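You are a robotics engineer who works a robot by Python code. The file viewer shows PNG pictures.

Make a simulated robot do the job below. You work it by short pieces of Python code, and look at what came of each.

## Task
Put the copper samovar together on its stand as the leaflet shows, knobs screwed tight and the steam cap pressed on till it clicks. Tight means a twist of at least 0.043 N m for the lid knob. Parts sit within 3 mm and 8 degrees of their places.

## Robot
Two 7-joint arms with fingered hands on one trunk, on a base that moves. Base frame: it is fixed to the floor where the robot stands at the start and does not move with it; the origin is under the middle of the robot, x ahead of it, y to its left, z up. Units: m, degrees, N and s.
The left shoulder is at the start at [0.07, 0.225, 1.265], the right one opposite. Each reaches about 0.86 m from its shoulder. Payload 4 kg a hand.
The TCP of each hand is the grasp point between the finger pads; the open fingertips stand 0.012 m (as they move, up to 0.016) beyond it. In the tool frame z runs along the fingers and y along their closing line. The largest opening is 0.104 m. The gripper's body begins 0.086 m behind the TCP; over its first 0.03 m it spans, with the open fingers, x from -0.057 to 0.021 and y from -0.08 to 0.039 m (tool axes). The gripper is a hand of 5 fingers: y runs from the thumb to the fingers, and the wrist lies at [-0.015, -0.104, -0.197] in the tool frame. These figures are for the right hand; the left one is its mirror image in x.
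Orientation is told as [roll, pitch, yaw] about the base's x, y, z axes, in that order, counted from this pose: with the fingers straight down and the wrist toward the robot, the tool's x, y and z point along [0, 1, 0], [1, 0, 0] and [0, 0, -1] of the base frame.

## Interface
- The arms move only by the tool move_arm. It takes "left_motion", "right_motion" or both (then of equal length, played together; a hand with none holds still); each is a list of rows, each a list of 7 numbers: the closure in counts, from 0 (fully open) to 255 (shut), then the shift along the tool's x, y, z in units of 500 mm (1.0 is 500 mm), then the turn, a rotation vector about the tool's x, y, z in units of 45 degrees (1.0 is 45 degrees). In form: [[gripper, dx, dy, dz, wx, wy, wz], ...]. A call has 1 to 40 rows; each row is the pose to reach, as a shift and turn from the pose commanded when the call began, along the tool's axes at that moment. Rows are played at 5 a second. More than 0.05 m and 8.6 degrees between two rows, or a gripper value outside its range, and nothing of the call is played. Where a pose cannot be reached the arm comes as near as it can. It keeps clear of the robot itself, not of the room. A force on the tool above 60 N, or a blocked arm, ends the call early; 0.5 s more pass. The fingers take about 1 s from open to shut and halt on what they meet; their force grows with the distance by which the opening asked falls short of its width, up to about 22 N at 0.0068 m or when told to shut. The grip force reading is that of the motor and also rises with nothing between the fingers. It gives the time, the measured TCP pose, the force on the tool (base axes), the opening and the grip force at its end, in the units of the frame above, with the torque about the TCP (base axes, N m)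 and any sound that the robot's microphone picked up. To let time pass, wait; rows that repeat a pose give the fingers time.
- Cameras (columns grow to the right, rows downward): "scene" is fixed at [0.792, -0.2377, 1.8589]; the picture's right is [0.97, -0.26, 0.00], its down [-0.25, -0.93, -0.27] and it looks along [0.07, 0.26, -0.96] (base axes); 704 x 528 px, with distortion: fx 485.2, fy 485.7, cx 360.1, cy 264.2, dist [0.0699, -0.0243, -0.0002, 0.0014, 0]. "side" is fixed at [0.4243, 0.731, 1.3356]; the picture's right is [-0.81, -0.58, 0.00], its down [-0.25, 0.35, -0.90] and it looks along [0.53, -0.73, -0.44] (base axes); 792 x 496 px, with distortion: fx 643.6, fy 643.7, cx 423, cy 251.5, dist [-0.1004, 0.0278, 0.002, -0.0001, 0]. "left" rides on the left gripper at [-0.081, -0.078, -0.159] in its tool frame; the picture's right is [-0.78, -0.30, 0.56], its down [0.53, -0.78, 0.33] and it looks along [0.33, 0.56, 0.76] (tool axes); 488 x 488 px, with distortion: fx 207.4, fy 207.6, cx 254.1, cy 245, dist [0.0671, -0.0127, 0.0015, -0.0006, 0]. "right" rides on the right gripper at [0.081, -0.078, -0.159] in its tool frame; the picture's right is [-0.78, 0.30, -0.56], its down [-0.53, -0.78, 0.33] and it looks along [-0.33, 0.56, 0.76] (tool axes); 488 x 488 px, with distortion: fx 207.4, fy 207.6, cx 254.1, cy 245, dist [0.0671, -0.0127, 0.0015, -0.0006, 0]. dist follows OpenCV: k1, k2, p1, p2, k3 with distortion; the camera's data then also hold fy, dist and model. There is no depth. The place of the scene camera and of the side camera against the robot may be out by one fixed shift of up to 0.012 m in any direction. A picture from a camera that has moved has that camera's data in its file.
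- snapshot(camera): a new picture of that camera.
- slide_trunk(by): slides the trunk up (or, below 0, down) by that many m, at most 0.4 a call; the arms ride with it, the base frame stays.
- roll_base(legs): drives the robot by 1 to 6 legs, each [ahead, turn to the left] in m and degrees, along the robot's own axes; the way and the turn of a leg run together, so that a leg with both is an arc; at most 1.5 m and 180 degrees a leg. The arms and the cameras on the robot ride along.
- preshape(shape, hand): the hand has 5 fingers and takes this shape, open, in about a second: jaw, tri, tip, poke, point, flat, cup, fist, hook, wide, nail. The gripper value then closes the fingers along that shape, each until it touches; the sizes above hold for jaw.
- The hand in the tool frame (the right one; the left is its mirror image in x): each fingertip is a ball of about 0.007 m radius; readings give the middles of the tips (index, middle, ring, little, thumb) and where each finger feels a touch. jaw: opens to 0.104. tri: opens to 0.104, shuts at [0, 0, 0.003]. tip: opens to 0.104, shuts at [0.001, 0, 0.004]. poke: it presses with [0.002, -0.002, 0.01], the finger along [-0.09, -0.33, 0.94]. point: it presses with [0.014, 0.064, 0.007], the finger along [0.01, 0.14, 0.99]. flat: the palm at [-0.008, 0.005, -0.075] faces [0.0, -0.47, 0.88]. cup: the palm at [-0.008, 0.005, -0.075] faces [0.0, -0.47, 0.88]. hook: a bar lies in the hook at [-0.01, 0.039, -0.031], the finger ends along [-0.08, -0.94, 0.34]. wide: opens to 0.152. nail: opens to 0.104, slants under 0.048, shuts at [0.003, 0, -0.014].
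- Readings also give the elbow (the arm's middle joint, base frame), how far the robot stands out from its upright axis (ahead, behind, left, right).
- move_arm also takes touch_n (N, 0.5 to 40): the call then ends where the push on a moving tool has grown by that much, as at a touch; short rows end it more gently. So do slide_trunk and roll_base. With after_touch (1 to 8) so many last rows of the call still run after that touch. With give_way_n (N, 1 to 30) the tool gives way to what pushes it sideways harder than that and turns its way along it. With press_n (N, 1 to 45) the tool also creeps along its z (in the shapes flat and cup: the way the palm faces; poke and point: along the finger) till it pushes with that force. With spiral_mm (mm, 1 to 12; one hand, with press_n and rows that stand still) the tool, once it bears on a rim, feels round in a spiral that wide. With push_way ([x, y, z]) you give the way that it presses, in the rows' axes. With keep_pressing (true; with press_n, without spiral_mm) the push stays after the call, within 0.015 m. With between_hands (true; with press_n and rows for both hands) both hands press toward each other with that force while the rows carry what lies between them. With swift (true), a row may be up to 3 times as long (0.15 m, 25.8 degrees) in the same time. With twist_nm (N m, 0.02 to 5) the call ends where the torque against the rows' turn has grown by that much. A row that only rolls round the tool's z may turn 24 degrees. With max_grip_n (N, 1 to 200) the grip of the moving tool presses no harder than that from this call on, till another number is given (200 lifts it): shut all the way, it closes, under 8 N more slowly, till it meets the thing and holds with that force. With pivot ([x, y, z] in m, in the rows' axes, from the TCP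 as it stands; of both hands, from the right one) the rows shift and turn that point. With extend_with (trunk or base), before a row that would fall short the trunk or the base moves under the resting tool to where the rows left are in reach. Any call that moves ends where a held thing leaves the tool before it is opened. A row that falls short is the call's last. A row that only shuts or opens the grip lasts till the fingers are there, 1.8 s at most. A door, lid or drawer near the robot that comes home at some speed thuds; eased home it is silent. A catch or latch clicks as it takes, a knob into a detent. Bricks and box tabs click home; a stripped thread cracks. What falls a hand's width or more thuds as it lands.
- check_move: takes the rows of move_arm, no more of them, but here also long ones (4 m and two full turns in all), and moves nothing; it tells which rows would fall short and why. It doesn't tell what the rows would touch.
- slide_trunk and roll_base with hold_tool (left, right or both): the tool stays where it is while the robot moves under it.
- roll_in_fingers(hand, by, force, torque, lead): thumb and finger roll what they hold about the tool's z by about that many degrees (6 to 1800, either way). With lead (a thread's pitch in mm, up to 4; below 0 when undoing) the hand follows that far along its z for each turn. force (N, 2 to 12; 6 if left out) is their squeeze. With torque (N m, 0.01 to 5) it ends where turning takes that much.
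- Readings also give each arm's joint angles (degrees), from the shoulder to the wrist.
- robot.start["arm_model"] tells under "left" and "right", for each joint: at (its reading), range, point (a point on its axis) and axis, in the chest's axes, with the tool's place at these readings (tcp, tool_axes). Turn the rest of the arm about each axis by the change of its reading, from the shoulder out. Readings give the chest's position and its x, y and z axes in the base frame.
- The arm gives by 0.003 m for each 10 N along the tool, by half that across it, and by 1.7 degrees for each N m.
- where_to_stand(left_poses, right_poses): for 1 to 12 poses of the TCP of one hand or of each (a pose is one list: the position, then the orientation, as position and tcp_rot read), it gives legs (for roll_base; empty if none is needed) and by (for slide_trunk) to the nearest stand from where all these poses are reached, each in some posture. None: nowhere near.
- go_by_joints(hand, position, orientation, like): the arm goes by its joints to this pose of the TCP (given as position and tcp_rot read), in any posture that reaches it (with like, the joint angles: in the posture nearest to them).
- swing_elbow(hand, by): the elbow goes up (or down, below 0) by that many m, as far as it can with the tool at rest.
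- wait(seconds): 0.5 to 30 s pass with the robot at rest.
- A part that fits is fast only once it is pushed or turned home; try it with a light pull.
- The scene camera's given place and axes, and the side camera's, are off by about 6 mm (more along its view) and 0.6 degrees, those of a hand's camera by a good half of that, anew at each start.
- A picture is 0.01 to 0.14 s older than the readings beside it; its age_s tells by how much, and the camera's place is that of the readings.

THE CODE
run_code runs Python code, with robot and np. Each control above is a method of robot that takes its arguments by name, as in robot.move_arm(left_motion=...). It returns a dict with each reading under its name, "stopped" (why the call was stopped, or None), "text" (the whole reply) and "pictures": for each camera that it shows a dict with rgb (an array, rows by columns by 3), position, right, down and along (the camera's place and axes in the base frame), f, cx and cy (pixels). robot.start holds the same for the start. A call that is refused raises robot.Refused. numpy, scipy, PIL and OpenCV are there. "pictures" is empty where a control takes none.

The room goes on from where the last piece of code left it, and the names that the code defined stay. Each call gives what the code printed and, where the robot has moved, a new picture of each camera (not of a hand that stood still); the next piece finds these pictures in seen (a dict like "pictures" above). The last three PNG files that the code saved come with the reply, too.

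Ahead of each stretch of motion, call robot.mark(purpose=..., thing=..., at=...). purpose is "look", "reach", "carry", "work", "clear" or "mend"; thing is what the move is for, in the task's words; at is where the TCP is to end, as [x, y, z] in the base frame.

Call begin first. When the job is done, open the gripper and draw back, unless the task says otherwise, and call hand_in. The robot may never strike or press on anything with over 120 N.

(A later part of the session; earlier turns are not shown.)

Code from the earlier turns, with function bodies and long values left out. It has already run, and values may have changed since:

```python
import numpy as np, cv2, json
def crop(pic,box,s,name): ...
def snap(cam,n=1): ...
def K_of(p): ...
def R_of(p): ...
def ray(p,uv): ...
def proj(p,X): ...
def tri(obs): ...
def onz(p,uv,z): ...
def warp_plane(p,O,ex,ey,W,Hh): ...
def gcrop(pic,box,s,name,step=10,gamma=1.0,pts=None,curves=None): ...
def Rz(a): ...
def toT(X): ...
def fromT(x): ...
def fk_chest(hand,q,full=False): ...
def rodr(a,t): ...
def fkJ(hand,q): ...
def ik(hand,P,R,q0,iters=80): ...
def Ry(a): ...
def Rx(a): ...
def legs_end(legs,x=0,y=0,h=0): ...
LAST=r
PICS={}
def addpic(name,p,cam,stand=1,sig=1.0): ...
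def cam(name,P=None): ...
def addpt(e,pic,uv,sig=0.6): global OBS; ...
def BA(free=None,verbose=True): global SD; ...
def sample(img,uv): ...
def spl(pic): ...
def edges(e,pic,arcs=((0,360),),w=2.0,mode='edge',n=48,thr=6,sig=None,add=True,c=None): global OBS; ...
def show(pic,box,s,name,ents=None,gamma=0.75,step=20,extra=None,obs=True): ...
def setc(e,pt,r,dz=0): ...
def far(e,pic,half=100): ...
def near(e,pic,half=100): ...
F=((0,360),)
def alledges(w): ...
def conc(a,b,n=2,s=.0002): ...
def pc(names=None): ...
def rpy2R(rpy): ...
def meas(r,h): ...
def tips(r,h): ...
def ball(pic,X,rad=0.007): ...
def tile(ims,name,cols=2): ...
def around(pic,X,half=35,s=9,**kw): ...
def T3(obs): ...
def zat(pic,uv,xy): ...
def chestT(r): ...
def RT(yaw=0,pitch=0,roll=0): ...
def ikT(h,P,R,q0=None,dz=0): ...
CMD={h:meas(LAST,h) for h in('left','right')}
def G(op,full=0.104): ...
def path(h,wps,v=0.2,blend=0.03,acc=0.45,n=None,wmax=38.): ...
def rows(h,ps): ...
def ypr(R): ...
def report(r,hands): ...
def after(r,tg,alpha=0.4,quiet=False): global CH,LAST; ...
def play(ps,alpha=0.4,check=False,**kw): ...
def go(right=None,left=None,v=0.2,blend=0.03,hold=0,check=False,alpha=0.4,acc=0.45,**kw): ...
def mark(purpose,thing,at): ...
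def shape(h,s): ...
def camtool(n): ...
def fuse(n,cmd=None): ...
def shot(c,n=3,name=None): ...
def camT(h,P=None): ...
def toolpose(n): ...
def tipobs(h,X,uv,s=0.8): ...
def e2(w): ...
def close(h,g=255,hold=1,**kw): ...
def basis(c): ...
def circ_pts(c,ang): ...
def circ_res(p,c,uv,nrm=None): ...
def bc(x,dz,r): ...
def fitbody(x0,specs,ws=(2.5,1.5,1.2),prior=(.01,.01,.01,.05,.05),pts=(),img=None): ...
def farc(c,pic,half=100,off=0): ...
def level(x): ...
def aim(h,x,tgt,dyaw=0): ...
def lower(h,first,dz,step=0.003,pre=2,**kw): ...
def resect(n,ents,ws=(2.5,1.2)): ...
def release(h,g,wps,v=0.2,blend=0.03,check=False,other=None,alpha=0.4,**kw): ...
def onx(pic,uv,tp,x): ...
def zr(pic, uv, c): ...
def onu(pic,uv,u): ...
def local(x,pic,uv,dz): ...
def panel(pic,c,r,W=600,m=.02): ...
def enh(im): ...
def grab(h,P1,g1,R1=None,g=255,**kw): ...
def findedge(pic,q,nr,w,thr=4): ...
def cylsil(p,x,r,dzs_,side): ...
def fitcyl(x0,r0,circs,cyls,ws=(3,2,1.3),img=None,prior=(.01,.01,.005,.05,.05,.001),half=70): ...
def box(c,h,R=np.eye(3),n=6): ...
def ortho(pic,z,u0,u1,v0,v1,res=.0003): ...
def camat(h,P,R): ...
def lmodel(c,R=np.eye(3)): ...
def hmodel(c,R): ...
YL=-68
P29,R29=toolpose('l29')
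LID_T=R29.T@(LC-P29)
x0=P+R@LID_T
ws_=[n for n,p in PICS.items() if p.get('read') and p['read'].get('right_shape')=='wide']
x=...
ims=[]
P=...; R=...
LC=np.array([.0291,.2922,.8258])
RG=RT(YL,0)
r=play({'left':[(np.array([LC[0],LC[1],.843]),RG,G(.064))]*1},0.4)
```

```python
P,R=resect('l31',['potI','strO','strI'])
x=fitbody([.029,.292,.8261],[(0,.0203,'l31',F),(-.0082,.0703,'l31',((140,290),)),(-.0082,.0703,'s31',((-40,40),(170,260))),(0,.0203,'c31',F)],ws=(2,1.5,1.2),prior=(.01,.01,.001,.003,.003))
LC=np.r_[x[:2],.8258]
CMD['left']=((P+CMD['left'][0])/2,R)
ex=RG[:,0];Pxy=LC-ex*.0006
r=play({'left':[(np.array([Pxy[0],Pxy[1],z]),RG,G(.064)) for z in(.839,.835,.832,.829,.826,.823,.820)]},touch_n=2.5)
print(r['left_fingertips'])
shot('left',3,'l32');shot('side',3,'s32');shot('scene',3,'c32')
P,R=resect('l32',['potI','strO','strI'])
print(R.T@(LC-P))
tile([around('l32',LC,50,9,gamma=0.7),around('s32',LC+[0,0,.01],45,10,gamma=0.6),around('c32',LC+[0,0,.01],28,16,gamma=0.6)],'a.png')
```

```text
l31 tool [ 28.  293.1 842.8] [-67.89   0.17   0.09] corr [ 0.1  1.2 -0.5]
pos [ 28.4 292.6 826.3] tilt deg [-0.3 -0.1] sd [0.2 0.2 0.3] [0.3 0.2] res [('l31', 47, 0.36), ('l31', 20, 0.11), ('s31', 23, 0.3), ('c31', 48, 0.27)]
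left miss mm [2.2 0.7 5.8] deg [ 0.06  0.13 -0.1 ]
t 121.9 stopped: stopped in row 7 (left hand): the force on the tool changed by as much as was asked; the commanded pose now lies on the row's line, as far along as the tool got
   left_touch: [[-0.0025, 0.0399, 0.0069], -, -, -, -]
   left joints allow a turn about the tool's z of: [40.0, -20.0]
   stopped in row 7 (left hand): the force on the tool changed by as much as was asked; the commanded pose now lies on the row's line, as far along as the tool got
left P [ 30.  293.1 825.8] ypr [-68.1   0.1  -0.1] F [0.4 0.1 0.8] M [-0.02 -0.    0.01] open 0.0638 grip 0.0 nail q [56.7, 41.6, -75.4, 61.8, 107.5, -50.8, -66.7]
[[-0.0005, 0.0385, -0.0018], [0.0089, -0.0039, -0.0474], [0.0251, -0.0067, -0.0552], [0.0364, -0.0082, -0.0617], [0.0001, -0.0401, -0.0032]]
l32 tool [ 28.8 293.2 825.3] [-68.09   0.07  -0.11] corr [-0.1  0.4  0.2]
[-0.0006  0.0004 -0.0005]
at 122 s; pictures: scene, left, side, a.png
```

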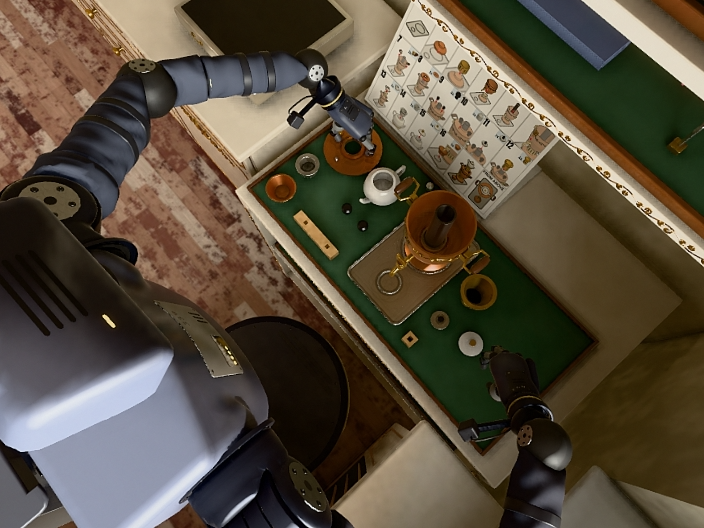

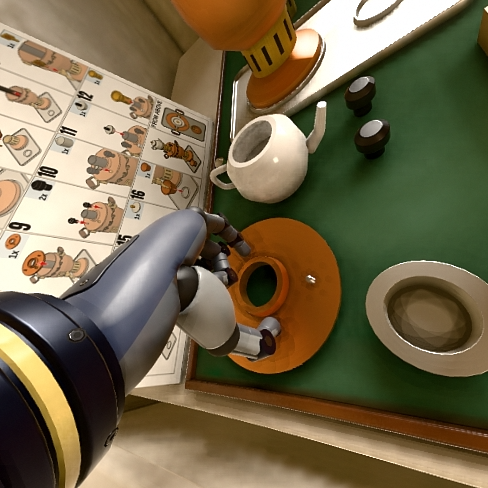

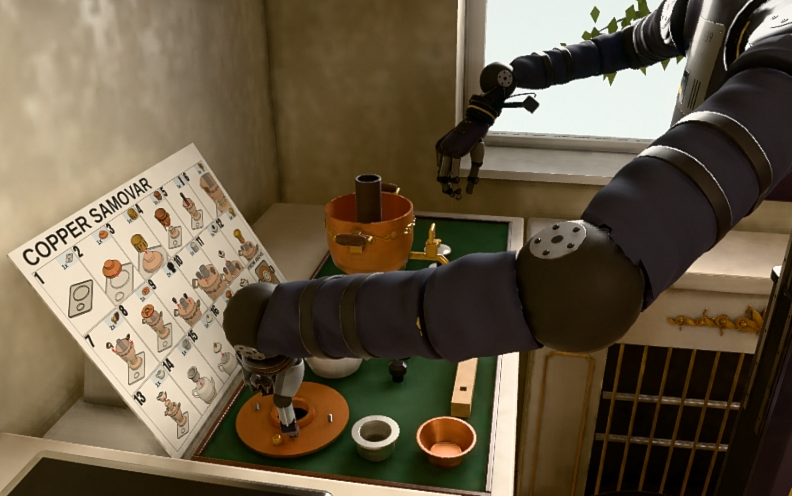

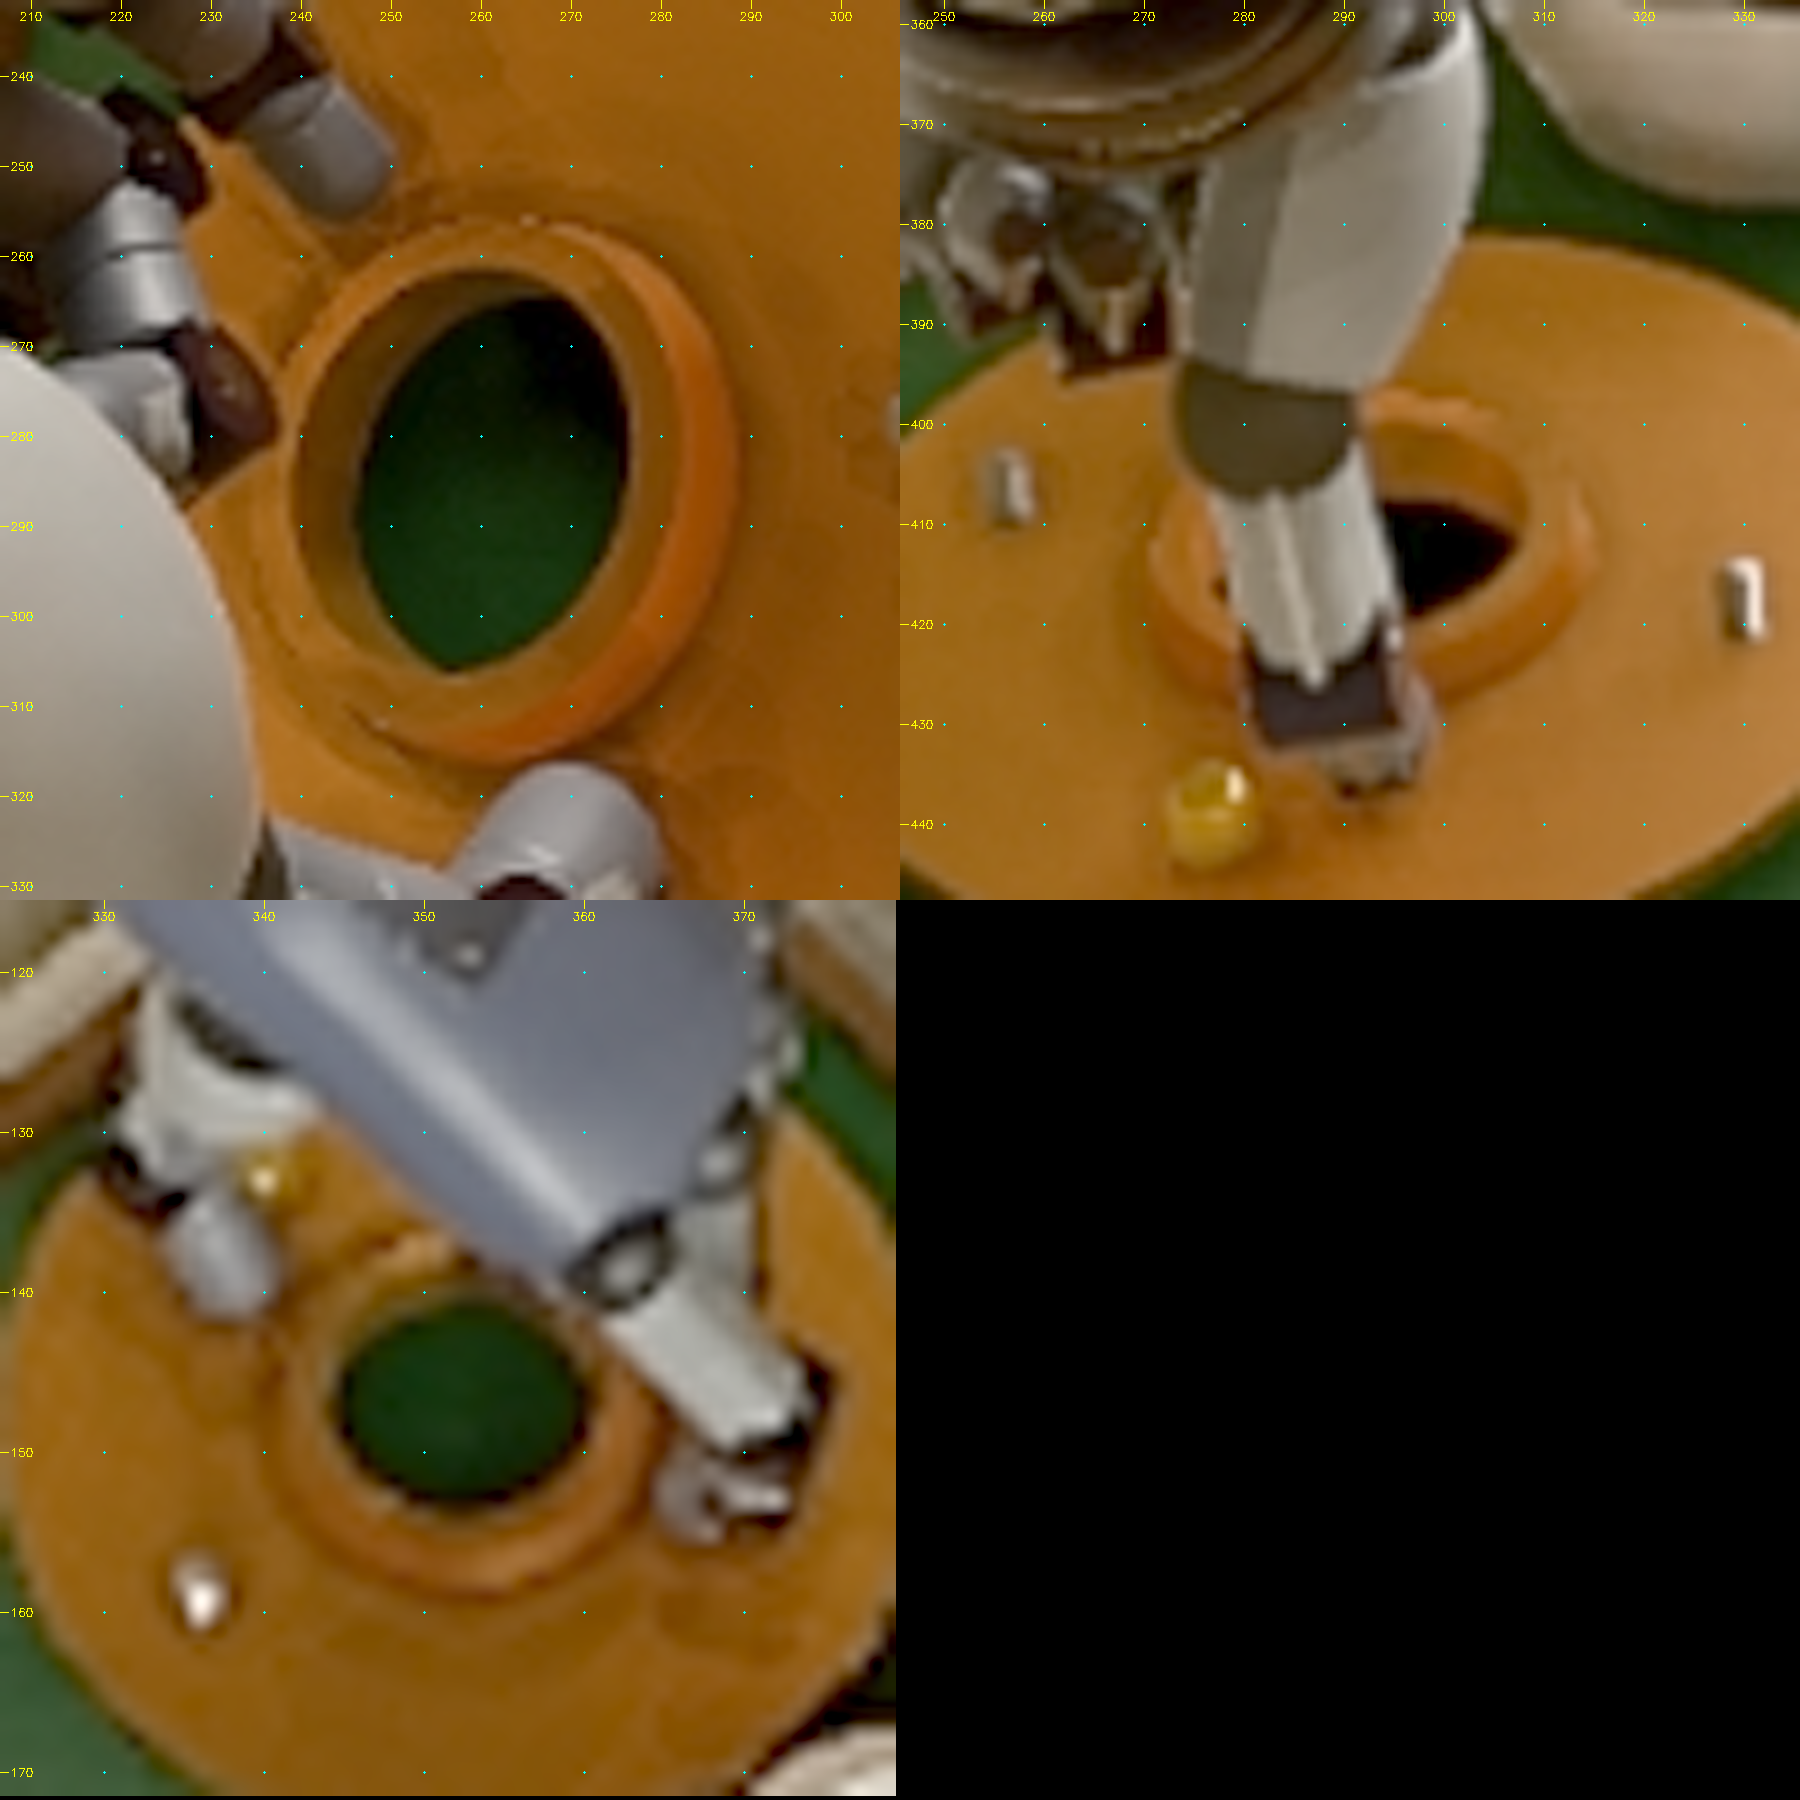

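```python
P,R=toolpose('l32');CMD['left']=((P+CMD['left'][0])/2,R)
Pxy=LC.copy()
z0=CMD['left'][0][2]
r=play({'left':[(np.array([Pxy[0],Pxy[1],z]),RG,G(.0575)) for z in(z0,z0-.002,z0-.005,z0-.008,z0-.011,z0-.014)]},touch_n=3)
print(r['left_fingertips'])
shot('left',3,'l33');shot('side',3,'s33');shot('scene',3,'c33')
P,R=resect('l33',['potI','strO','strI'])
print(R.T@(LC-P))
tile([around('l33',LC,50,9,gamma=0.7),around('s33',LC+[0,0,.01],45,10,gamma=0.6),around('c33',LC+[0,0,.01],28,16,gamma=0.6)],'a.png')
```

```text
left miss mm [-0.1  1.  14.4] deg [0.06 0.13 0.  ]
t 123.1 stopped: stopped in row 3 (left hand): the force on the tool changed by as much as was asked; the commanded pose now lies on the row's line, as far along as the tool got
   left joints allow a turn about the tool's z of: [40.0, -20.0]
   stopped in row 3 (left hand): the force on the tool changed by as much as was asked; the commanded pose now lies on the row's line, as far along as the tool got
left P [ 28.2 293.6 826. ] ypr [-68.    0.1  -0.1] F [-0.6 -0.3  0.1] M [-0.04 -0.    0.  ] open 0.0588 grip 7.4 nail q [56.6, 41.8, -75.4, 62.3, 107.2, -50.7, -66.2]
[[-0.001, 0.0296, -0.0052], [0.0088, -0.0039, -0.0523], [0.024, -0.0068, -0.0584], [0.036, -0.0066, -0.0648], [0.0004, -0.0306, -0.0073]]
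l33 tool [ 27.5 292.5 825.5] [-68.06   0.13  -0.02] corr [-0.2  0.3 -0.2]
[ 0.0009  0.0002 -0.0003]
at 123 s; pictures: scene, left, side, a.png
```

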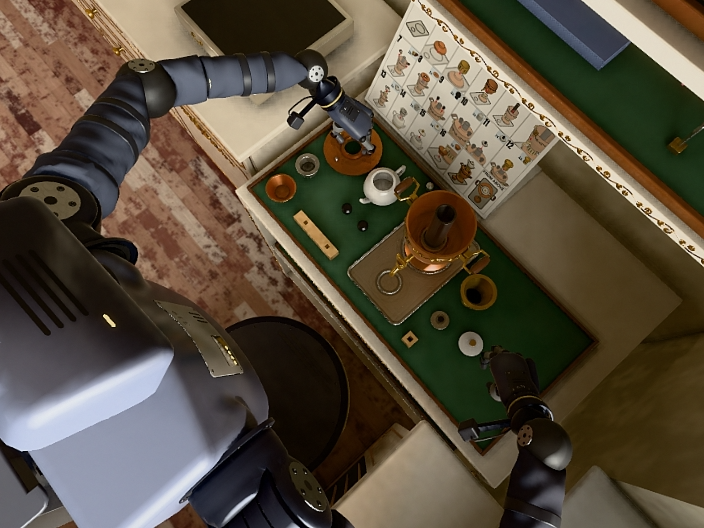

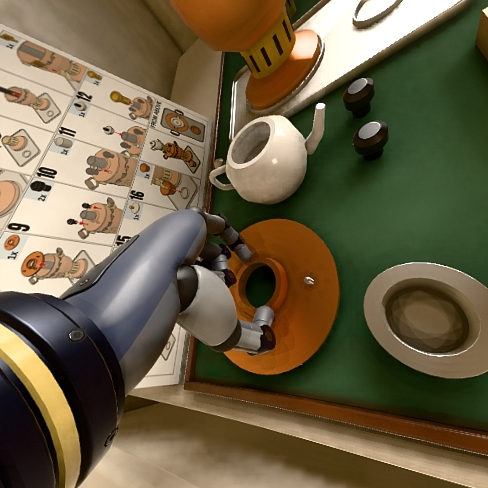

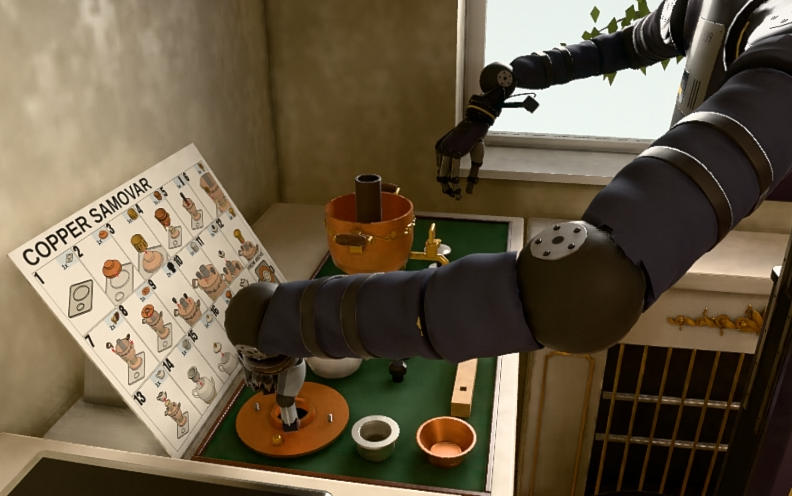

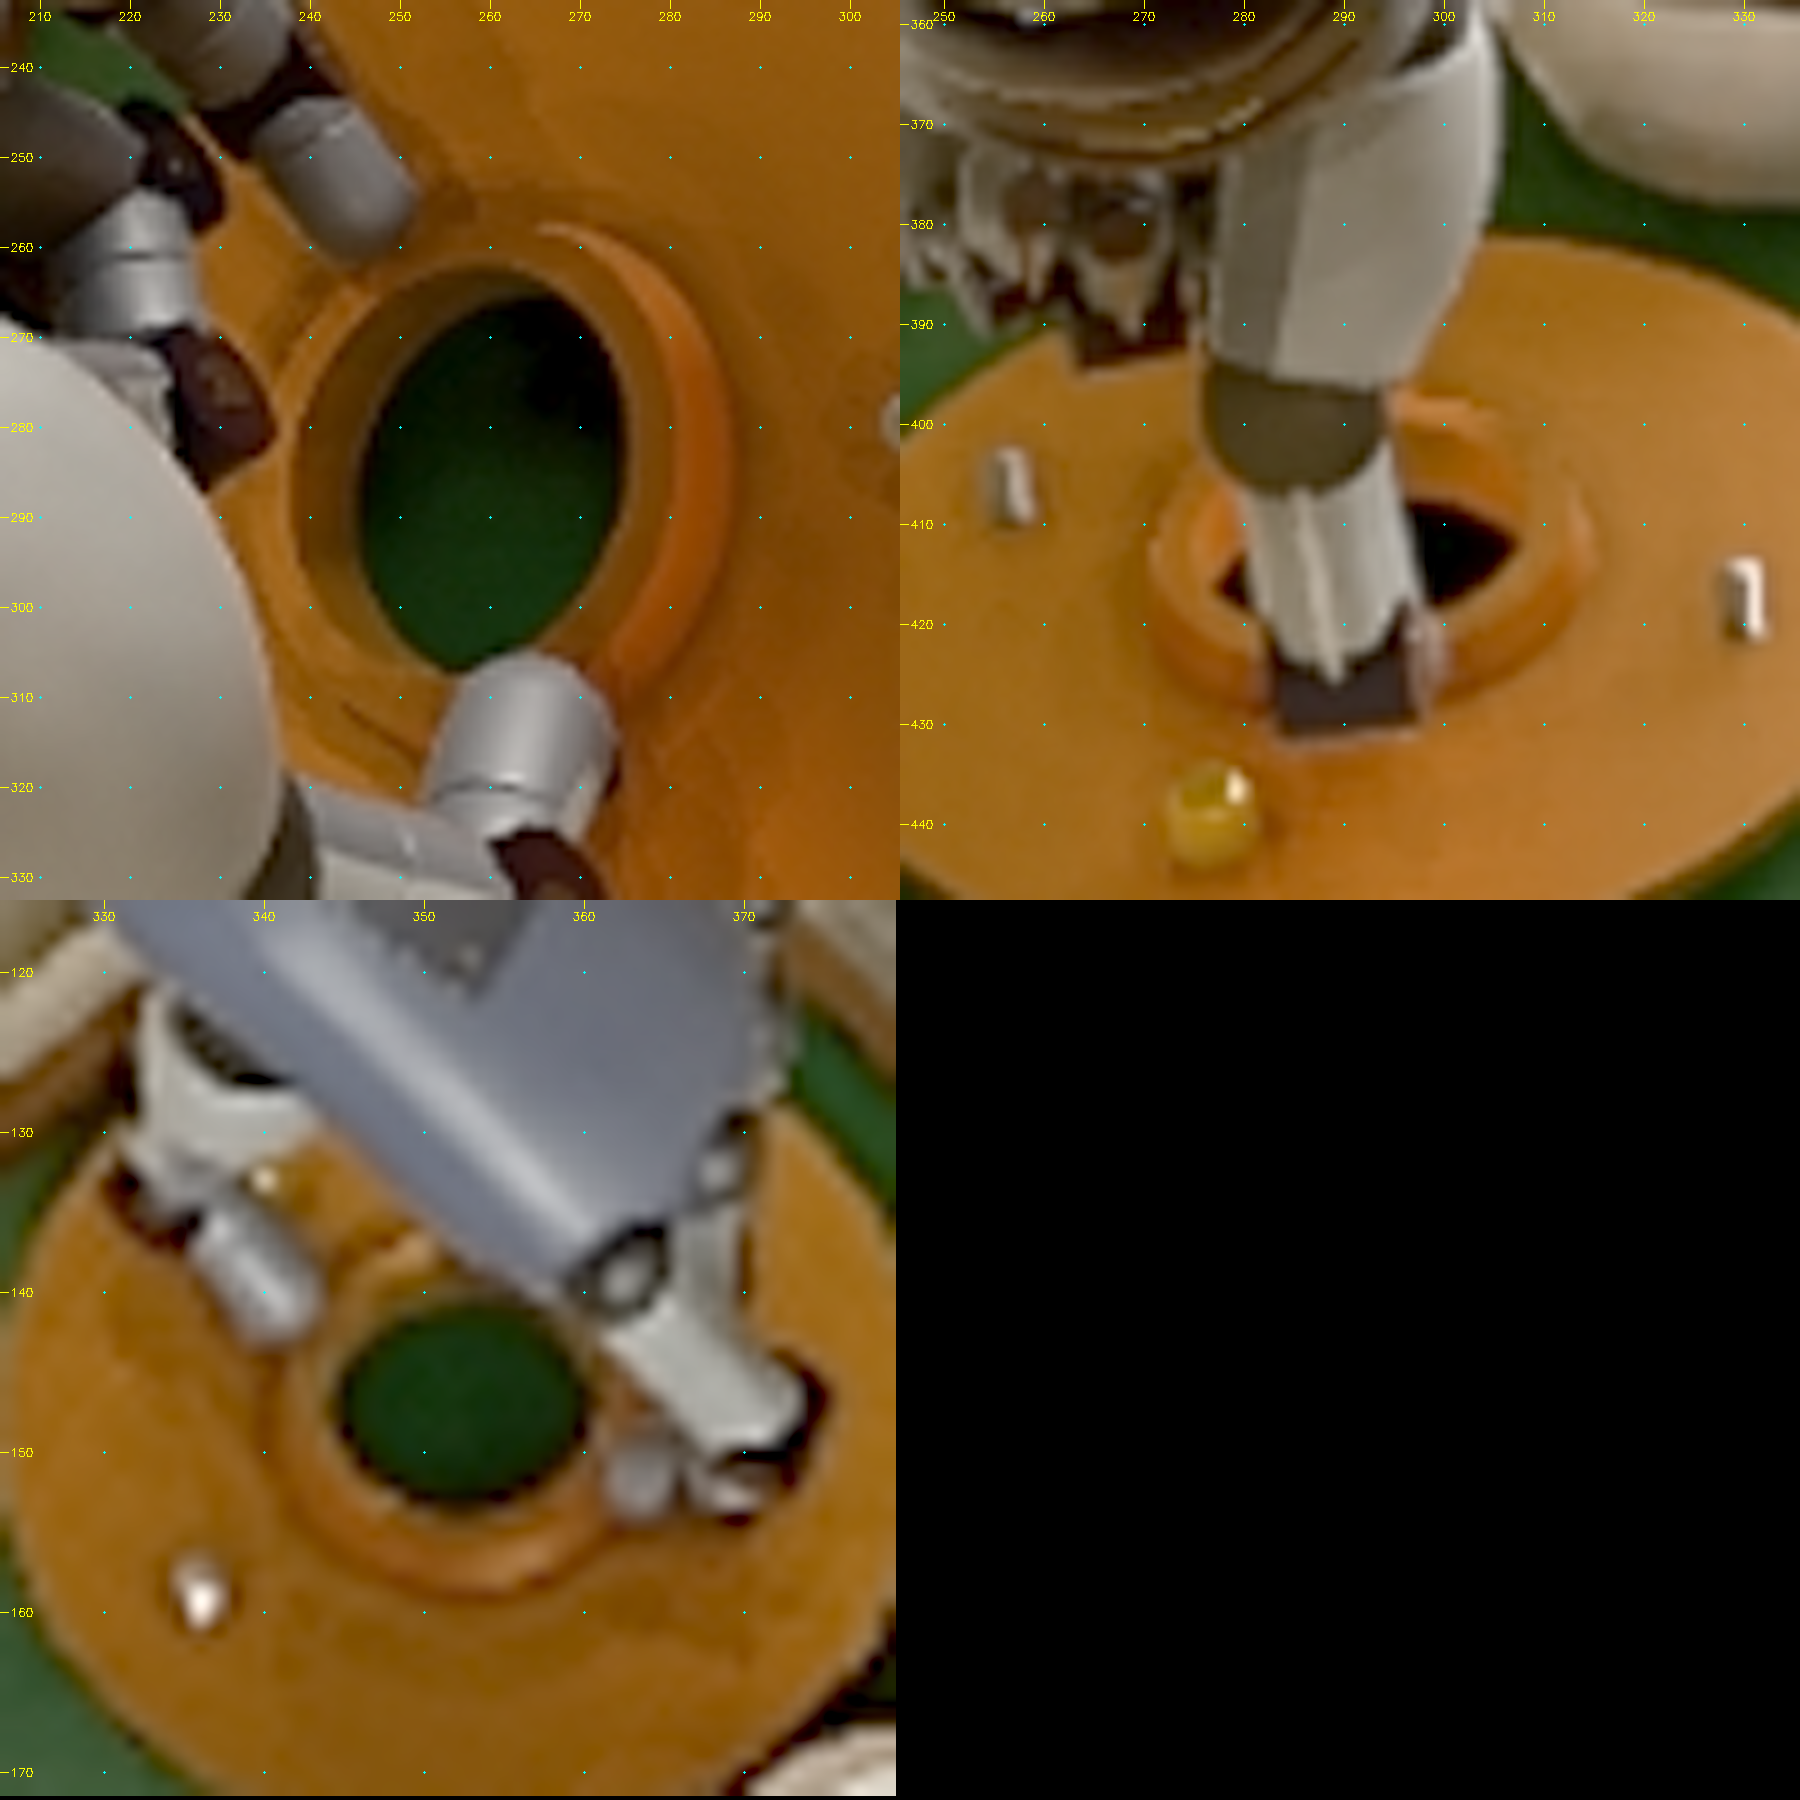

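```python
c=robot.check_move(left_motion=[[round(G(.0575)),0,0,0,0,0,0]]);print(c['text'])
print(LAST['text'])
P,R=toolpose('l33')
tp_=np.array(LAST['left_fingertips'])
ex=[ball('l33',P+R@tp_[0],.0065),ball('l33',P+R@tp_[4],.0075)]
ex2=[ball('c33',P+R@tp_[0],.0065),ball('c33',P+R@tp_[4],.0075)]
tile([around('l33',LC,50,9,gamma=0.7,extra=ex),around('c33',LC+[0,0,.01],28,16,gamma=0.6,extra=ex2)],'a.png')
```

```text
every row is in reach
left fingertips at the last pose, as now bent (base frame): [[0.945, 0.294, 0.831], [0.926, 0.324, 0.878], [0.934, 0.338, 0.885], [0.942, 0.346, 0.891], [0.9, 0.335, 0.832]]
t: 123.1
left_position: [0.9228, 0.3154, 0.826]
left_tcp_rot: [-0.1, 0.1, -41.8]
left_force: [-0.4, -0.5, 0.1]
left_torque: [-0.03, -0.02, 0.0]
left_opening: 0.0588
left_gripper_force: 7.4
left_shape: nail
left_fingertips: [[-0.001, 0.0296, -0.0052], [0.0088, -0.0039, -0.0523], [0.024, -0.0068, -0.0584], [0.036, -0.0066, -0.0648], [0.0004, -0.0306, -0.0073]]
left_joint angles: [56.6, 41.8, -75.4, 62.3, 107.2, -50.7, -66.2]
left_elbow: [0.5692, 0.3425, 1.1286]
right_position: [1.0448, -0.2661, 0.9191]
right_tcp_rot: [0.3, 0.1, 76.4]
right_force: [-0.5, -0.1, -0.4]
right_torque: [0.01, 0.0, 0.0]
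right_opening: 0.0217
right_gripper_force: 0.0
right_shape: tri
right_fingertips: [[0.0088, 0.0182, 0.0042], [-0.0085, 0.0181, 0.004], [-0.025, -0.0077, -0.0557], [-0.0368, -0.0085, -0.0622], [0.0007, -0.0198, 0.0034]]
right_joint angles: [11.0, 74.9, -28.3, 110.8, 88.0, -46.7, -30.3]
right_elbow: [0.8441, -0.6059, 1.1787]
left joints allow a turn about the tool's z of: [40.0, -20.0]
trunk travel left (down, up): [-0.762, 0.178]
robot x, y, heading: [0.5054, -0.1709, 26.8]
stands out: [0.659, 0.27, 0.501, 0.615]
chest position: [0.5057, -0.172, 1.2672]
chest axes: [[0.892, 0.452, -0.0001], [-0.452, 0.892, 0.0], [0.0, 0.0, 1.0]]
stopped in row 3 (left hand): the force on the tool changed by as much as was asked; the commanded pose now lies on the row's line, as far along as the tool got
at 123 s; pictures: scene, side, a.png
```

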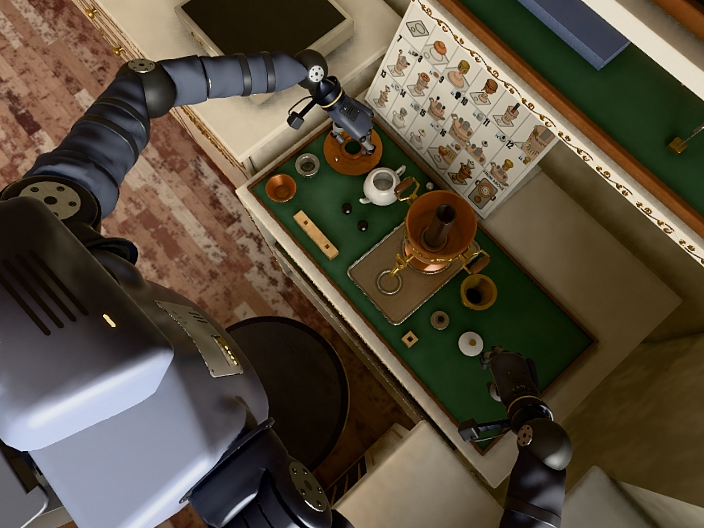

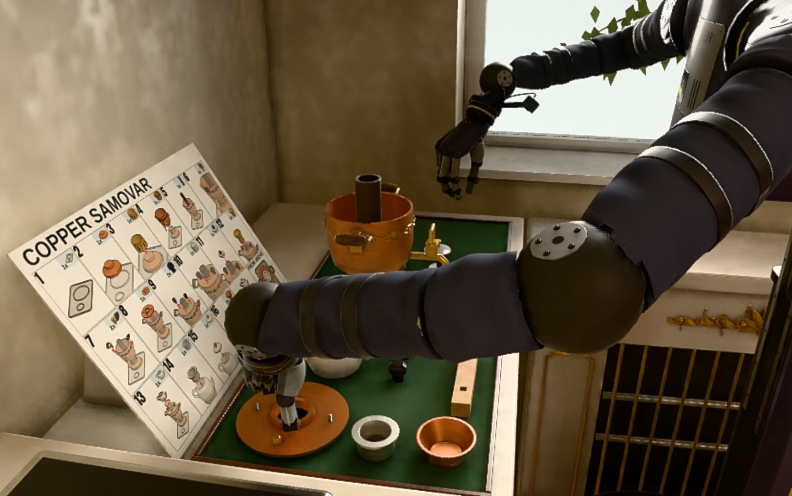

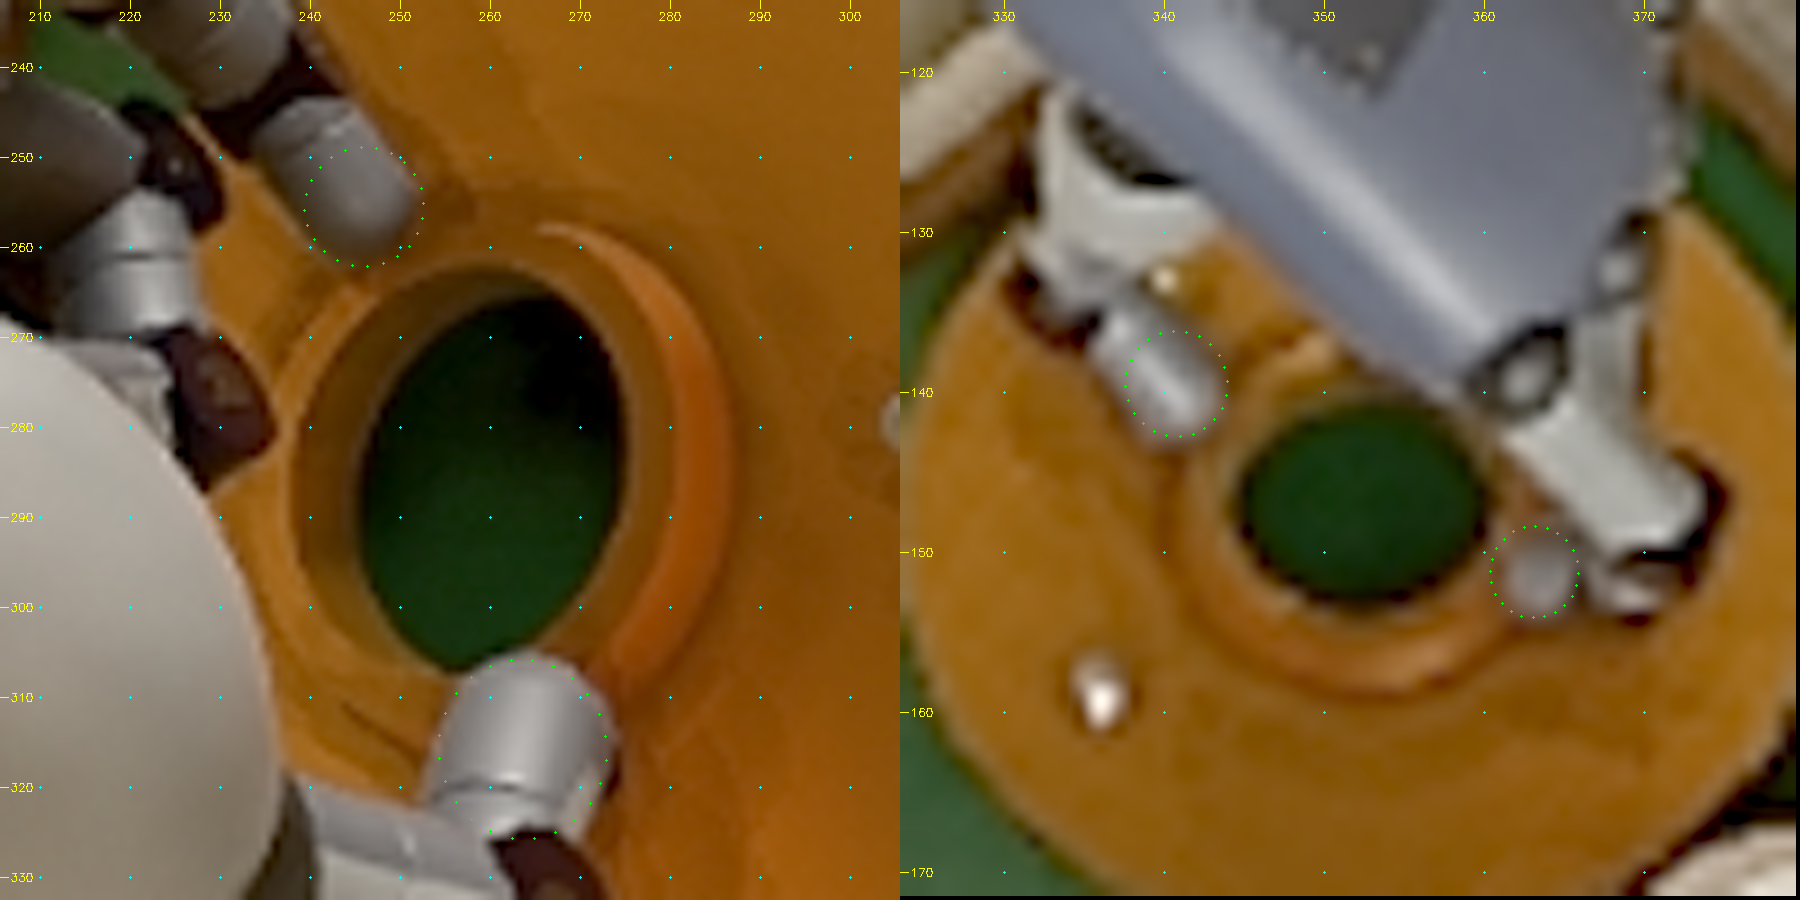

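```python
P,R=toolpose('l33');CMD['left']=((P+CMD['left'][0])/2,R)
def Z(z): return np.array([LC[0],LC[1],z])
r=play({'left':[(Z(.8262),RG,G(.066)),(Z(.8262),RG,G(.066)),(Z(.8262),RG,G(.063))]},0.0)
print(r['left_fingertips'])
```

```text
left miss mm [-0.3 -1.5 -1.1] deg [-0.2 -0.3  0. ]
t 124.1 stopped: None
   left_mean force: [0.02, -0.15, 0.03]
   right_mean force: [0.32, -0.06, -0.23]
   left joints allow a turn about the tool's z of: [40.0, -20.0]
left P [ 28.1 291.1 825.1] ypr [-68.   -0.3   0.2] F [ 0.5 -0.9  0.1] M [0.04 0.   0.  ] open 0.0628 grip 0.1 nail q [56.4, 41.9, -75.1, 62.3, 107.4, -50.4, -66.6]
[[-0.0006, 0.0374, -0.003], [0.0093, -0.0039, -0.0476], [0.0256, -0.0072, -0.0565], [0.0362, -0.0082, -0.0632], [0.0009, -0.0399, -0.0048]]
at 124 s; pictures: scene, left, side
```

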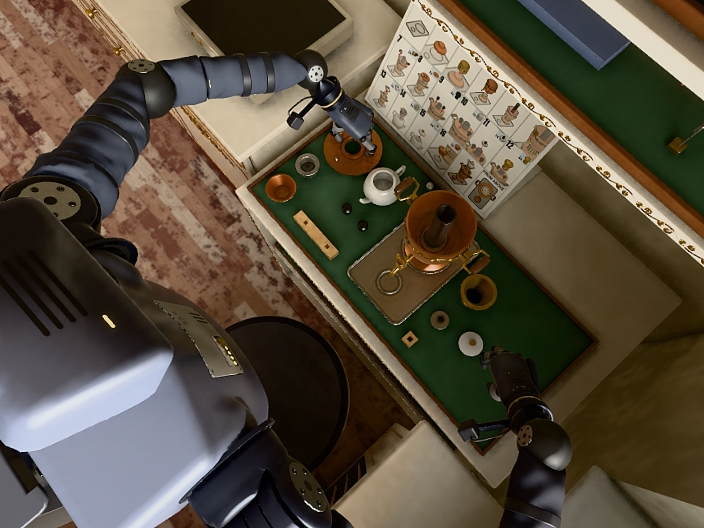

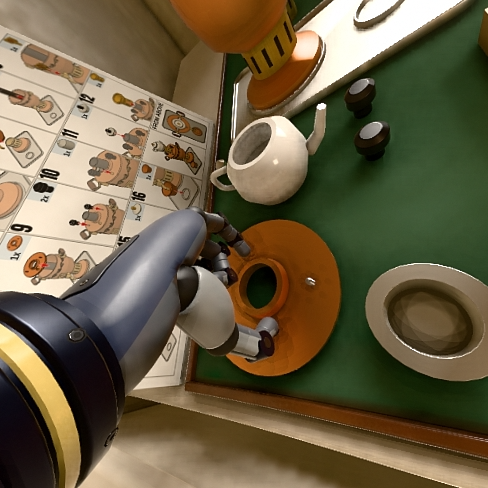

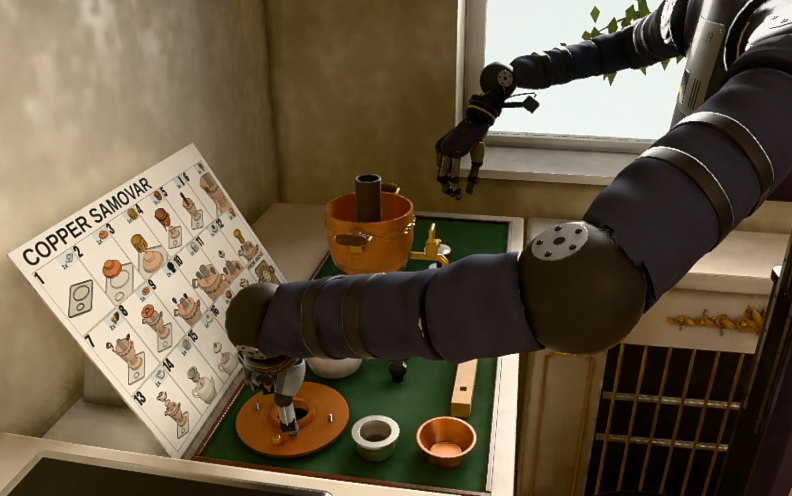

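```python
r=play({'left':[(Z(.8262),RG,G(.0572))]},0.0)
print(r['left_fingertips'])
tp_=np.array(r['left_fingertips'])
if tp_[0,1]-tp_[4,1]>0.068:
    r=play({'left':[(Z(z),RG,G(.0572)) for z in(.824,.821,.818,.815,.812,.810)]},touch_n=3)
    print(r['left_fingertips'])
shot('left',3,'l34');shot('side',3,'s34');shot('scene',3,'c34')
P,R=resect('l34',['potI','strO','strI'])
print(R.T@(LC-P))
tile([around('l34',LC,50,9,gamma=0.7),around('s34',LC+[0,0,.01],45,10,gamma=0.6),around('c34',LC+[0,0,.01],28,16,gamma=0.6)],'a.png')
```

```text
left miss mm [-0.3 -1.7 -1. ] deg [-0.2 -0.3  0. ]
t 125.0 stopped: None
   left_mean force: [-0.1, 0.13, 0.02]
   right_mean force: [0.09, -0.02, -0.02]
   left joints allow a turn about the tool's z of: [40.0, -20.0]
left P [ 28.  290.9 825.2] ypr [-68.   -0.3   0.2] F [ 0.1 -0.5  0.2] M [-0.02  0.04 -0.04] open 0.0586 grip 0.1 nail q [56.3, 41.8, -75.1, 62.4, 107.4, -50.4, -66.6]
[[-0.0001, 0.0322, -0.0056], [0.0093, -0.0041, -0.0489], [0.0256, -0.0072, -0.0565], [0.0359, -0.0082, -0.0625], [0.0005, -0.0337, -0.0056]]
l34 tool [ 27.8 291.2 825.6] [-67.87  -0.31   0.17] corr [-0.2  1.  -0.5]
[ 0.0011 -0.0012 -0.0002]
at 125 s; pictures: scene, left, side, a.png
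```

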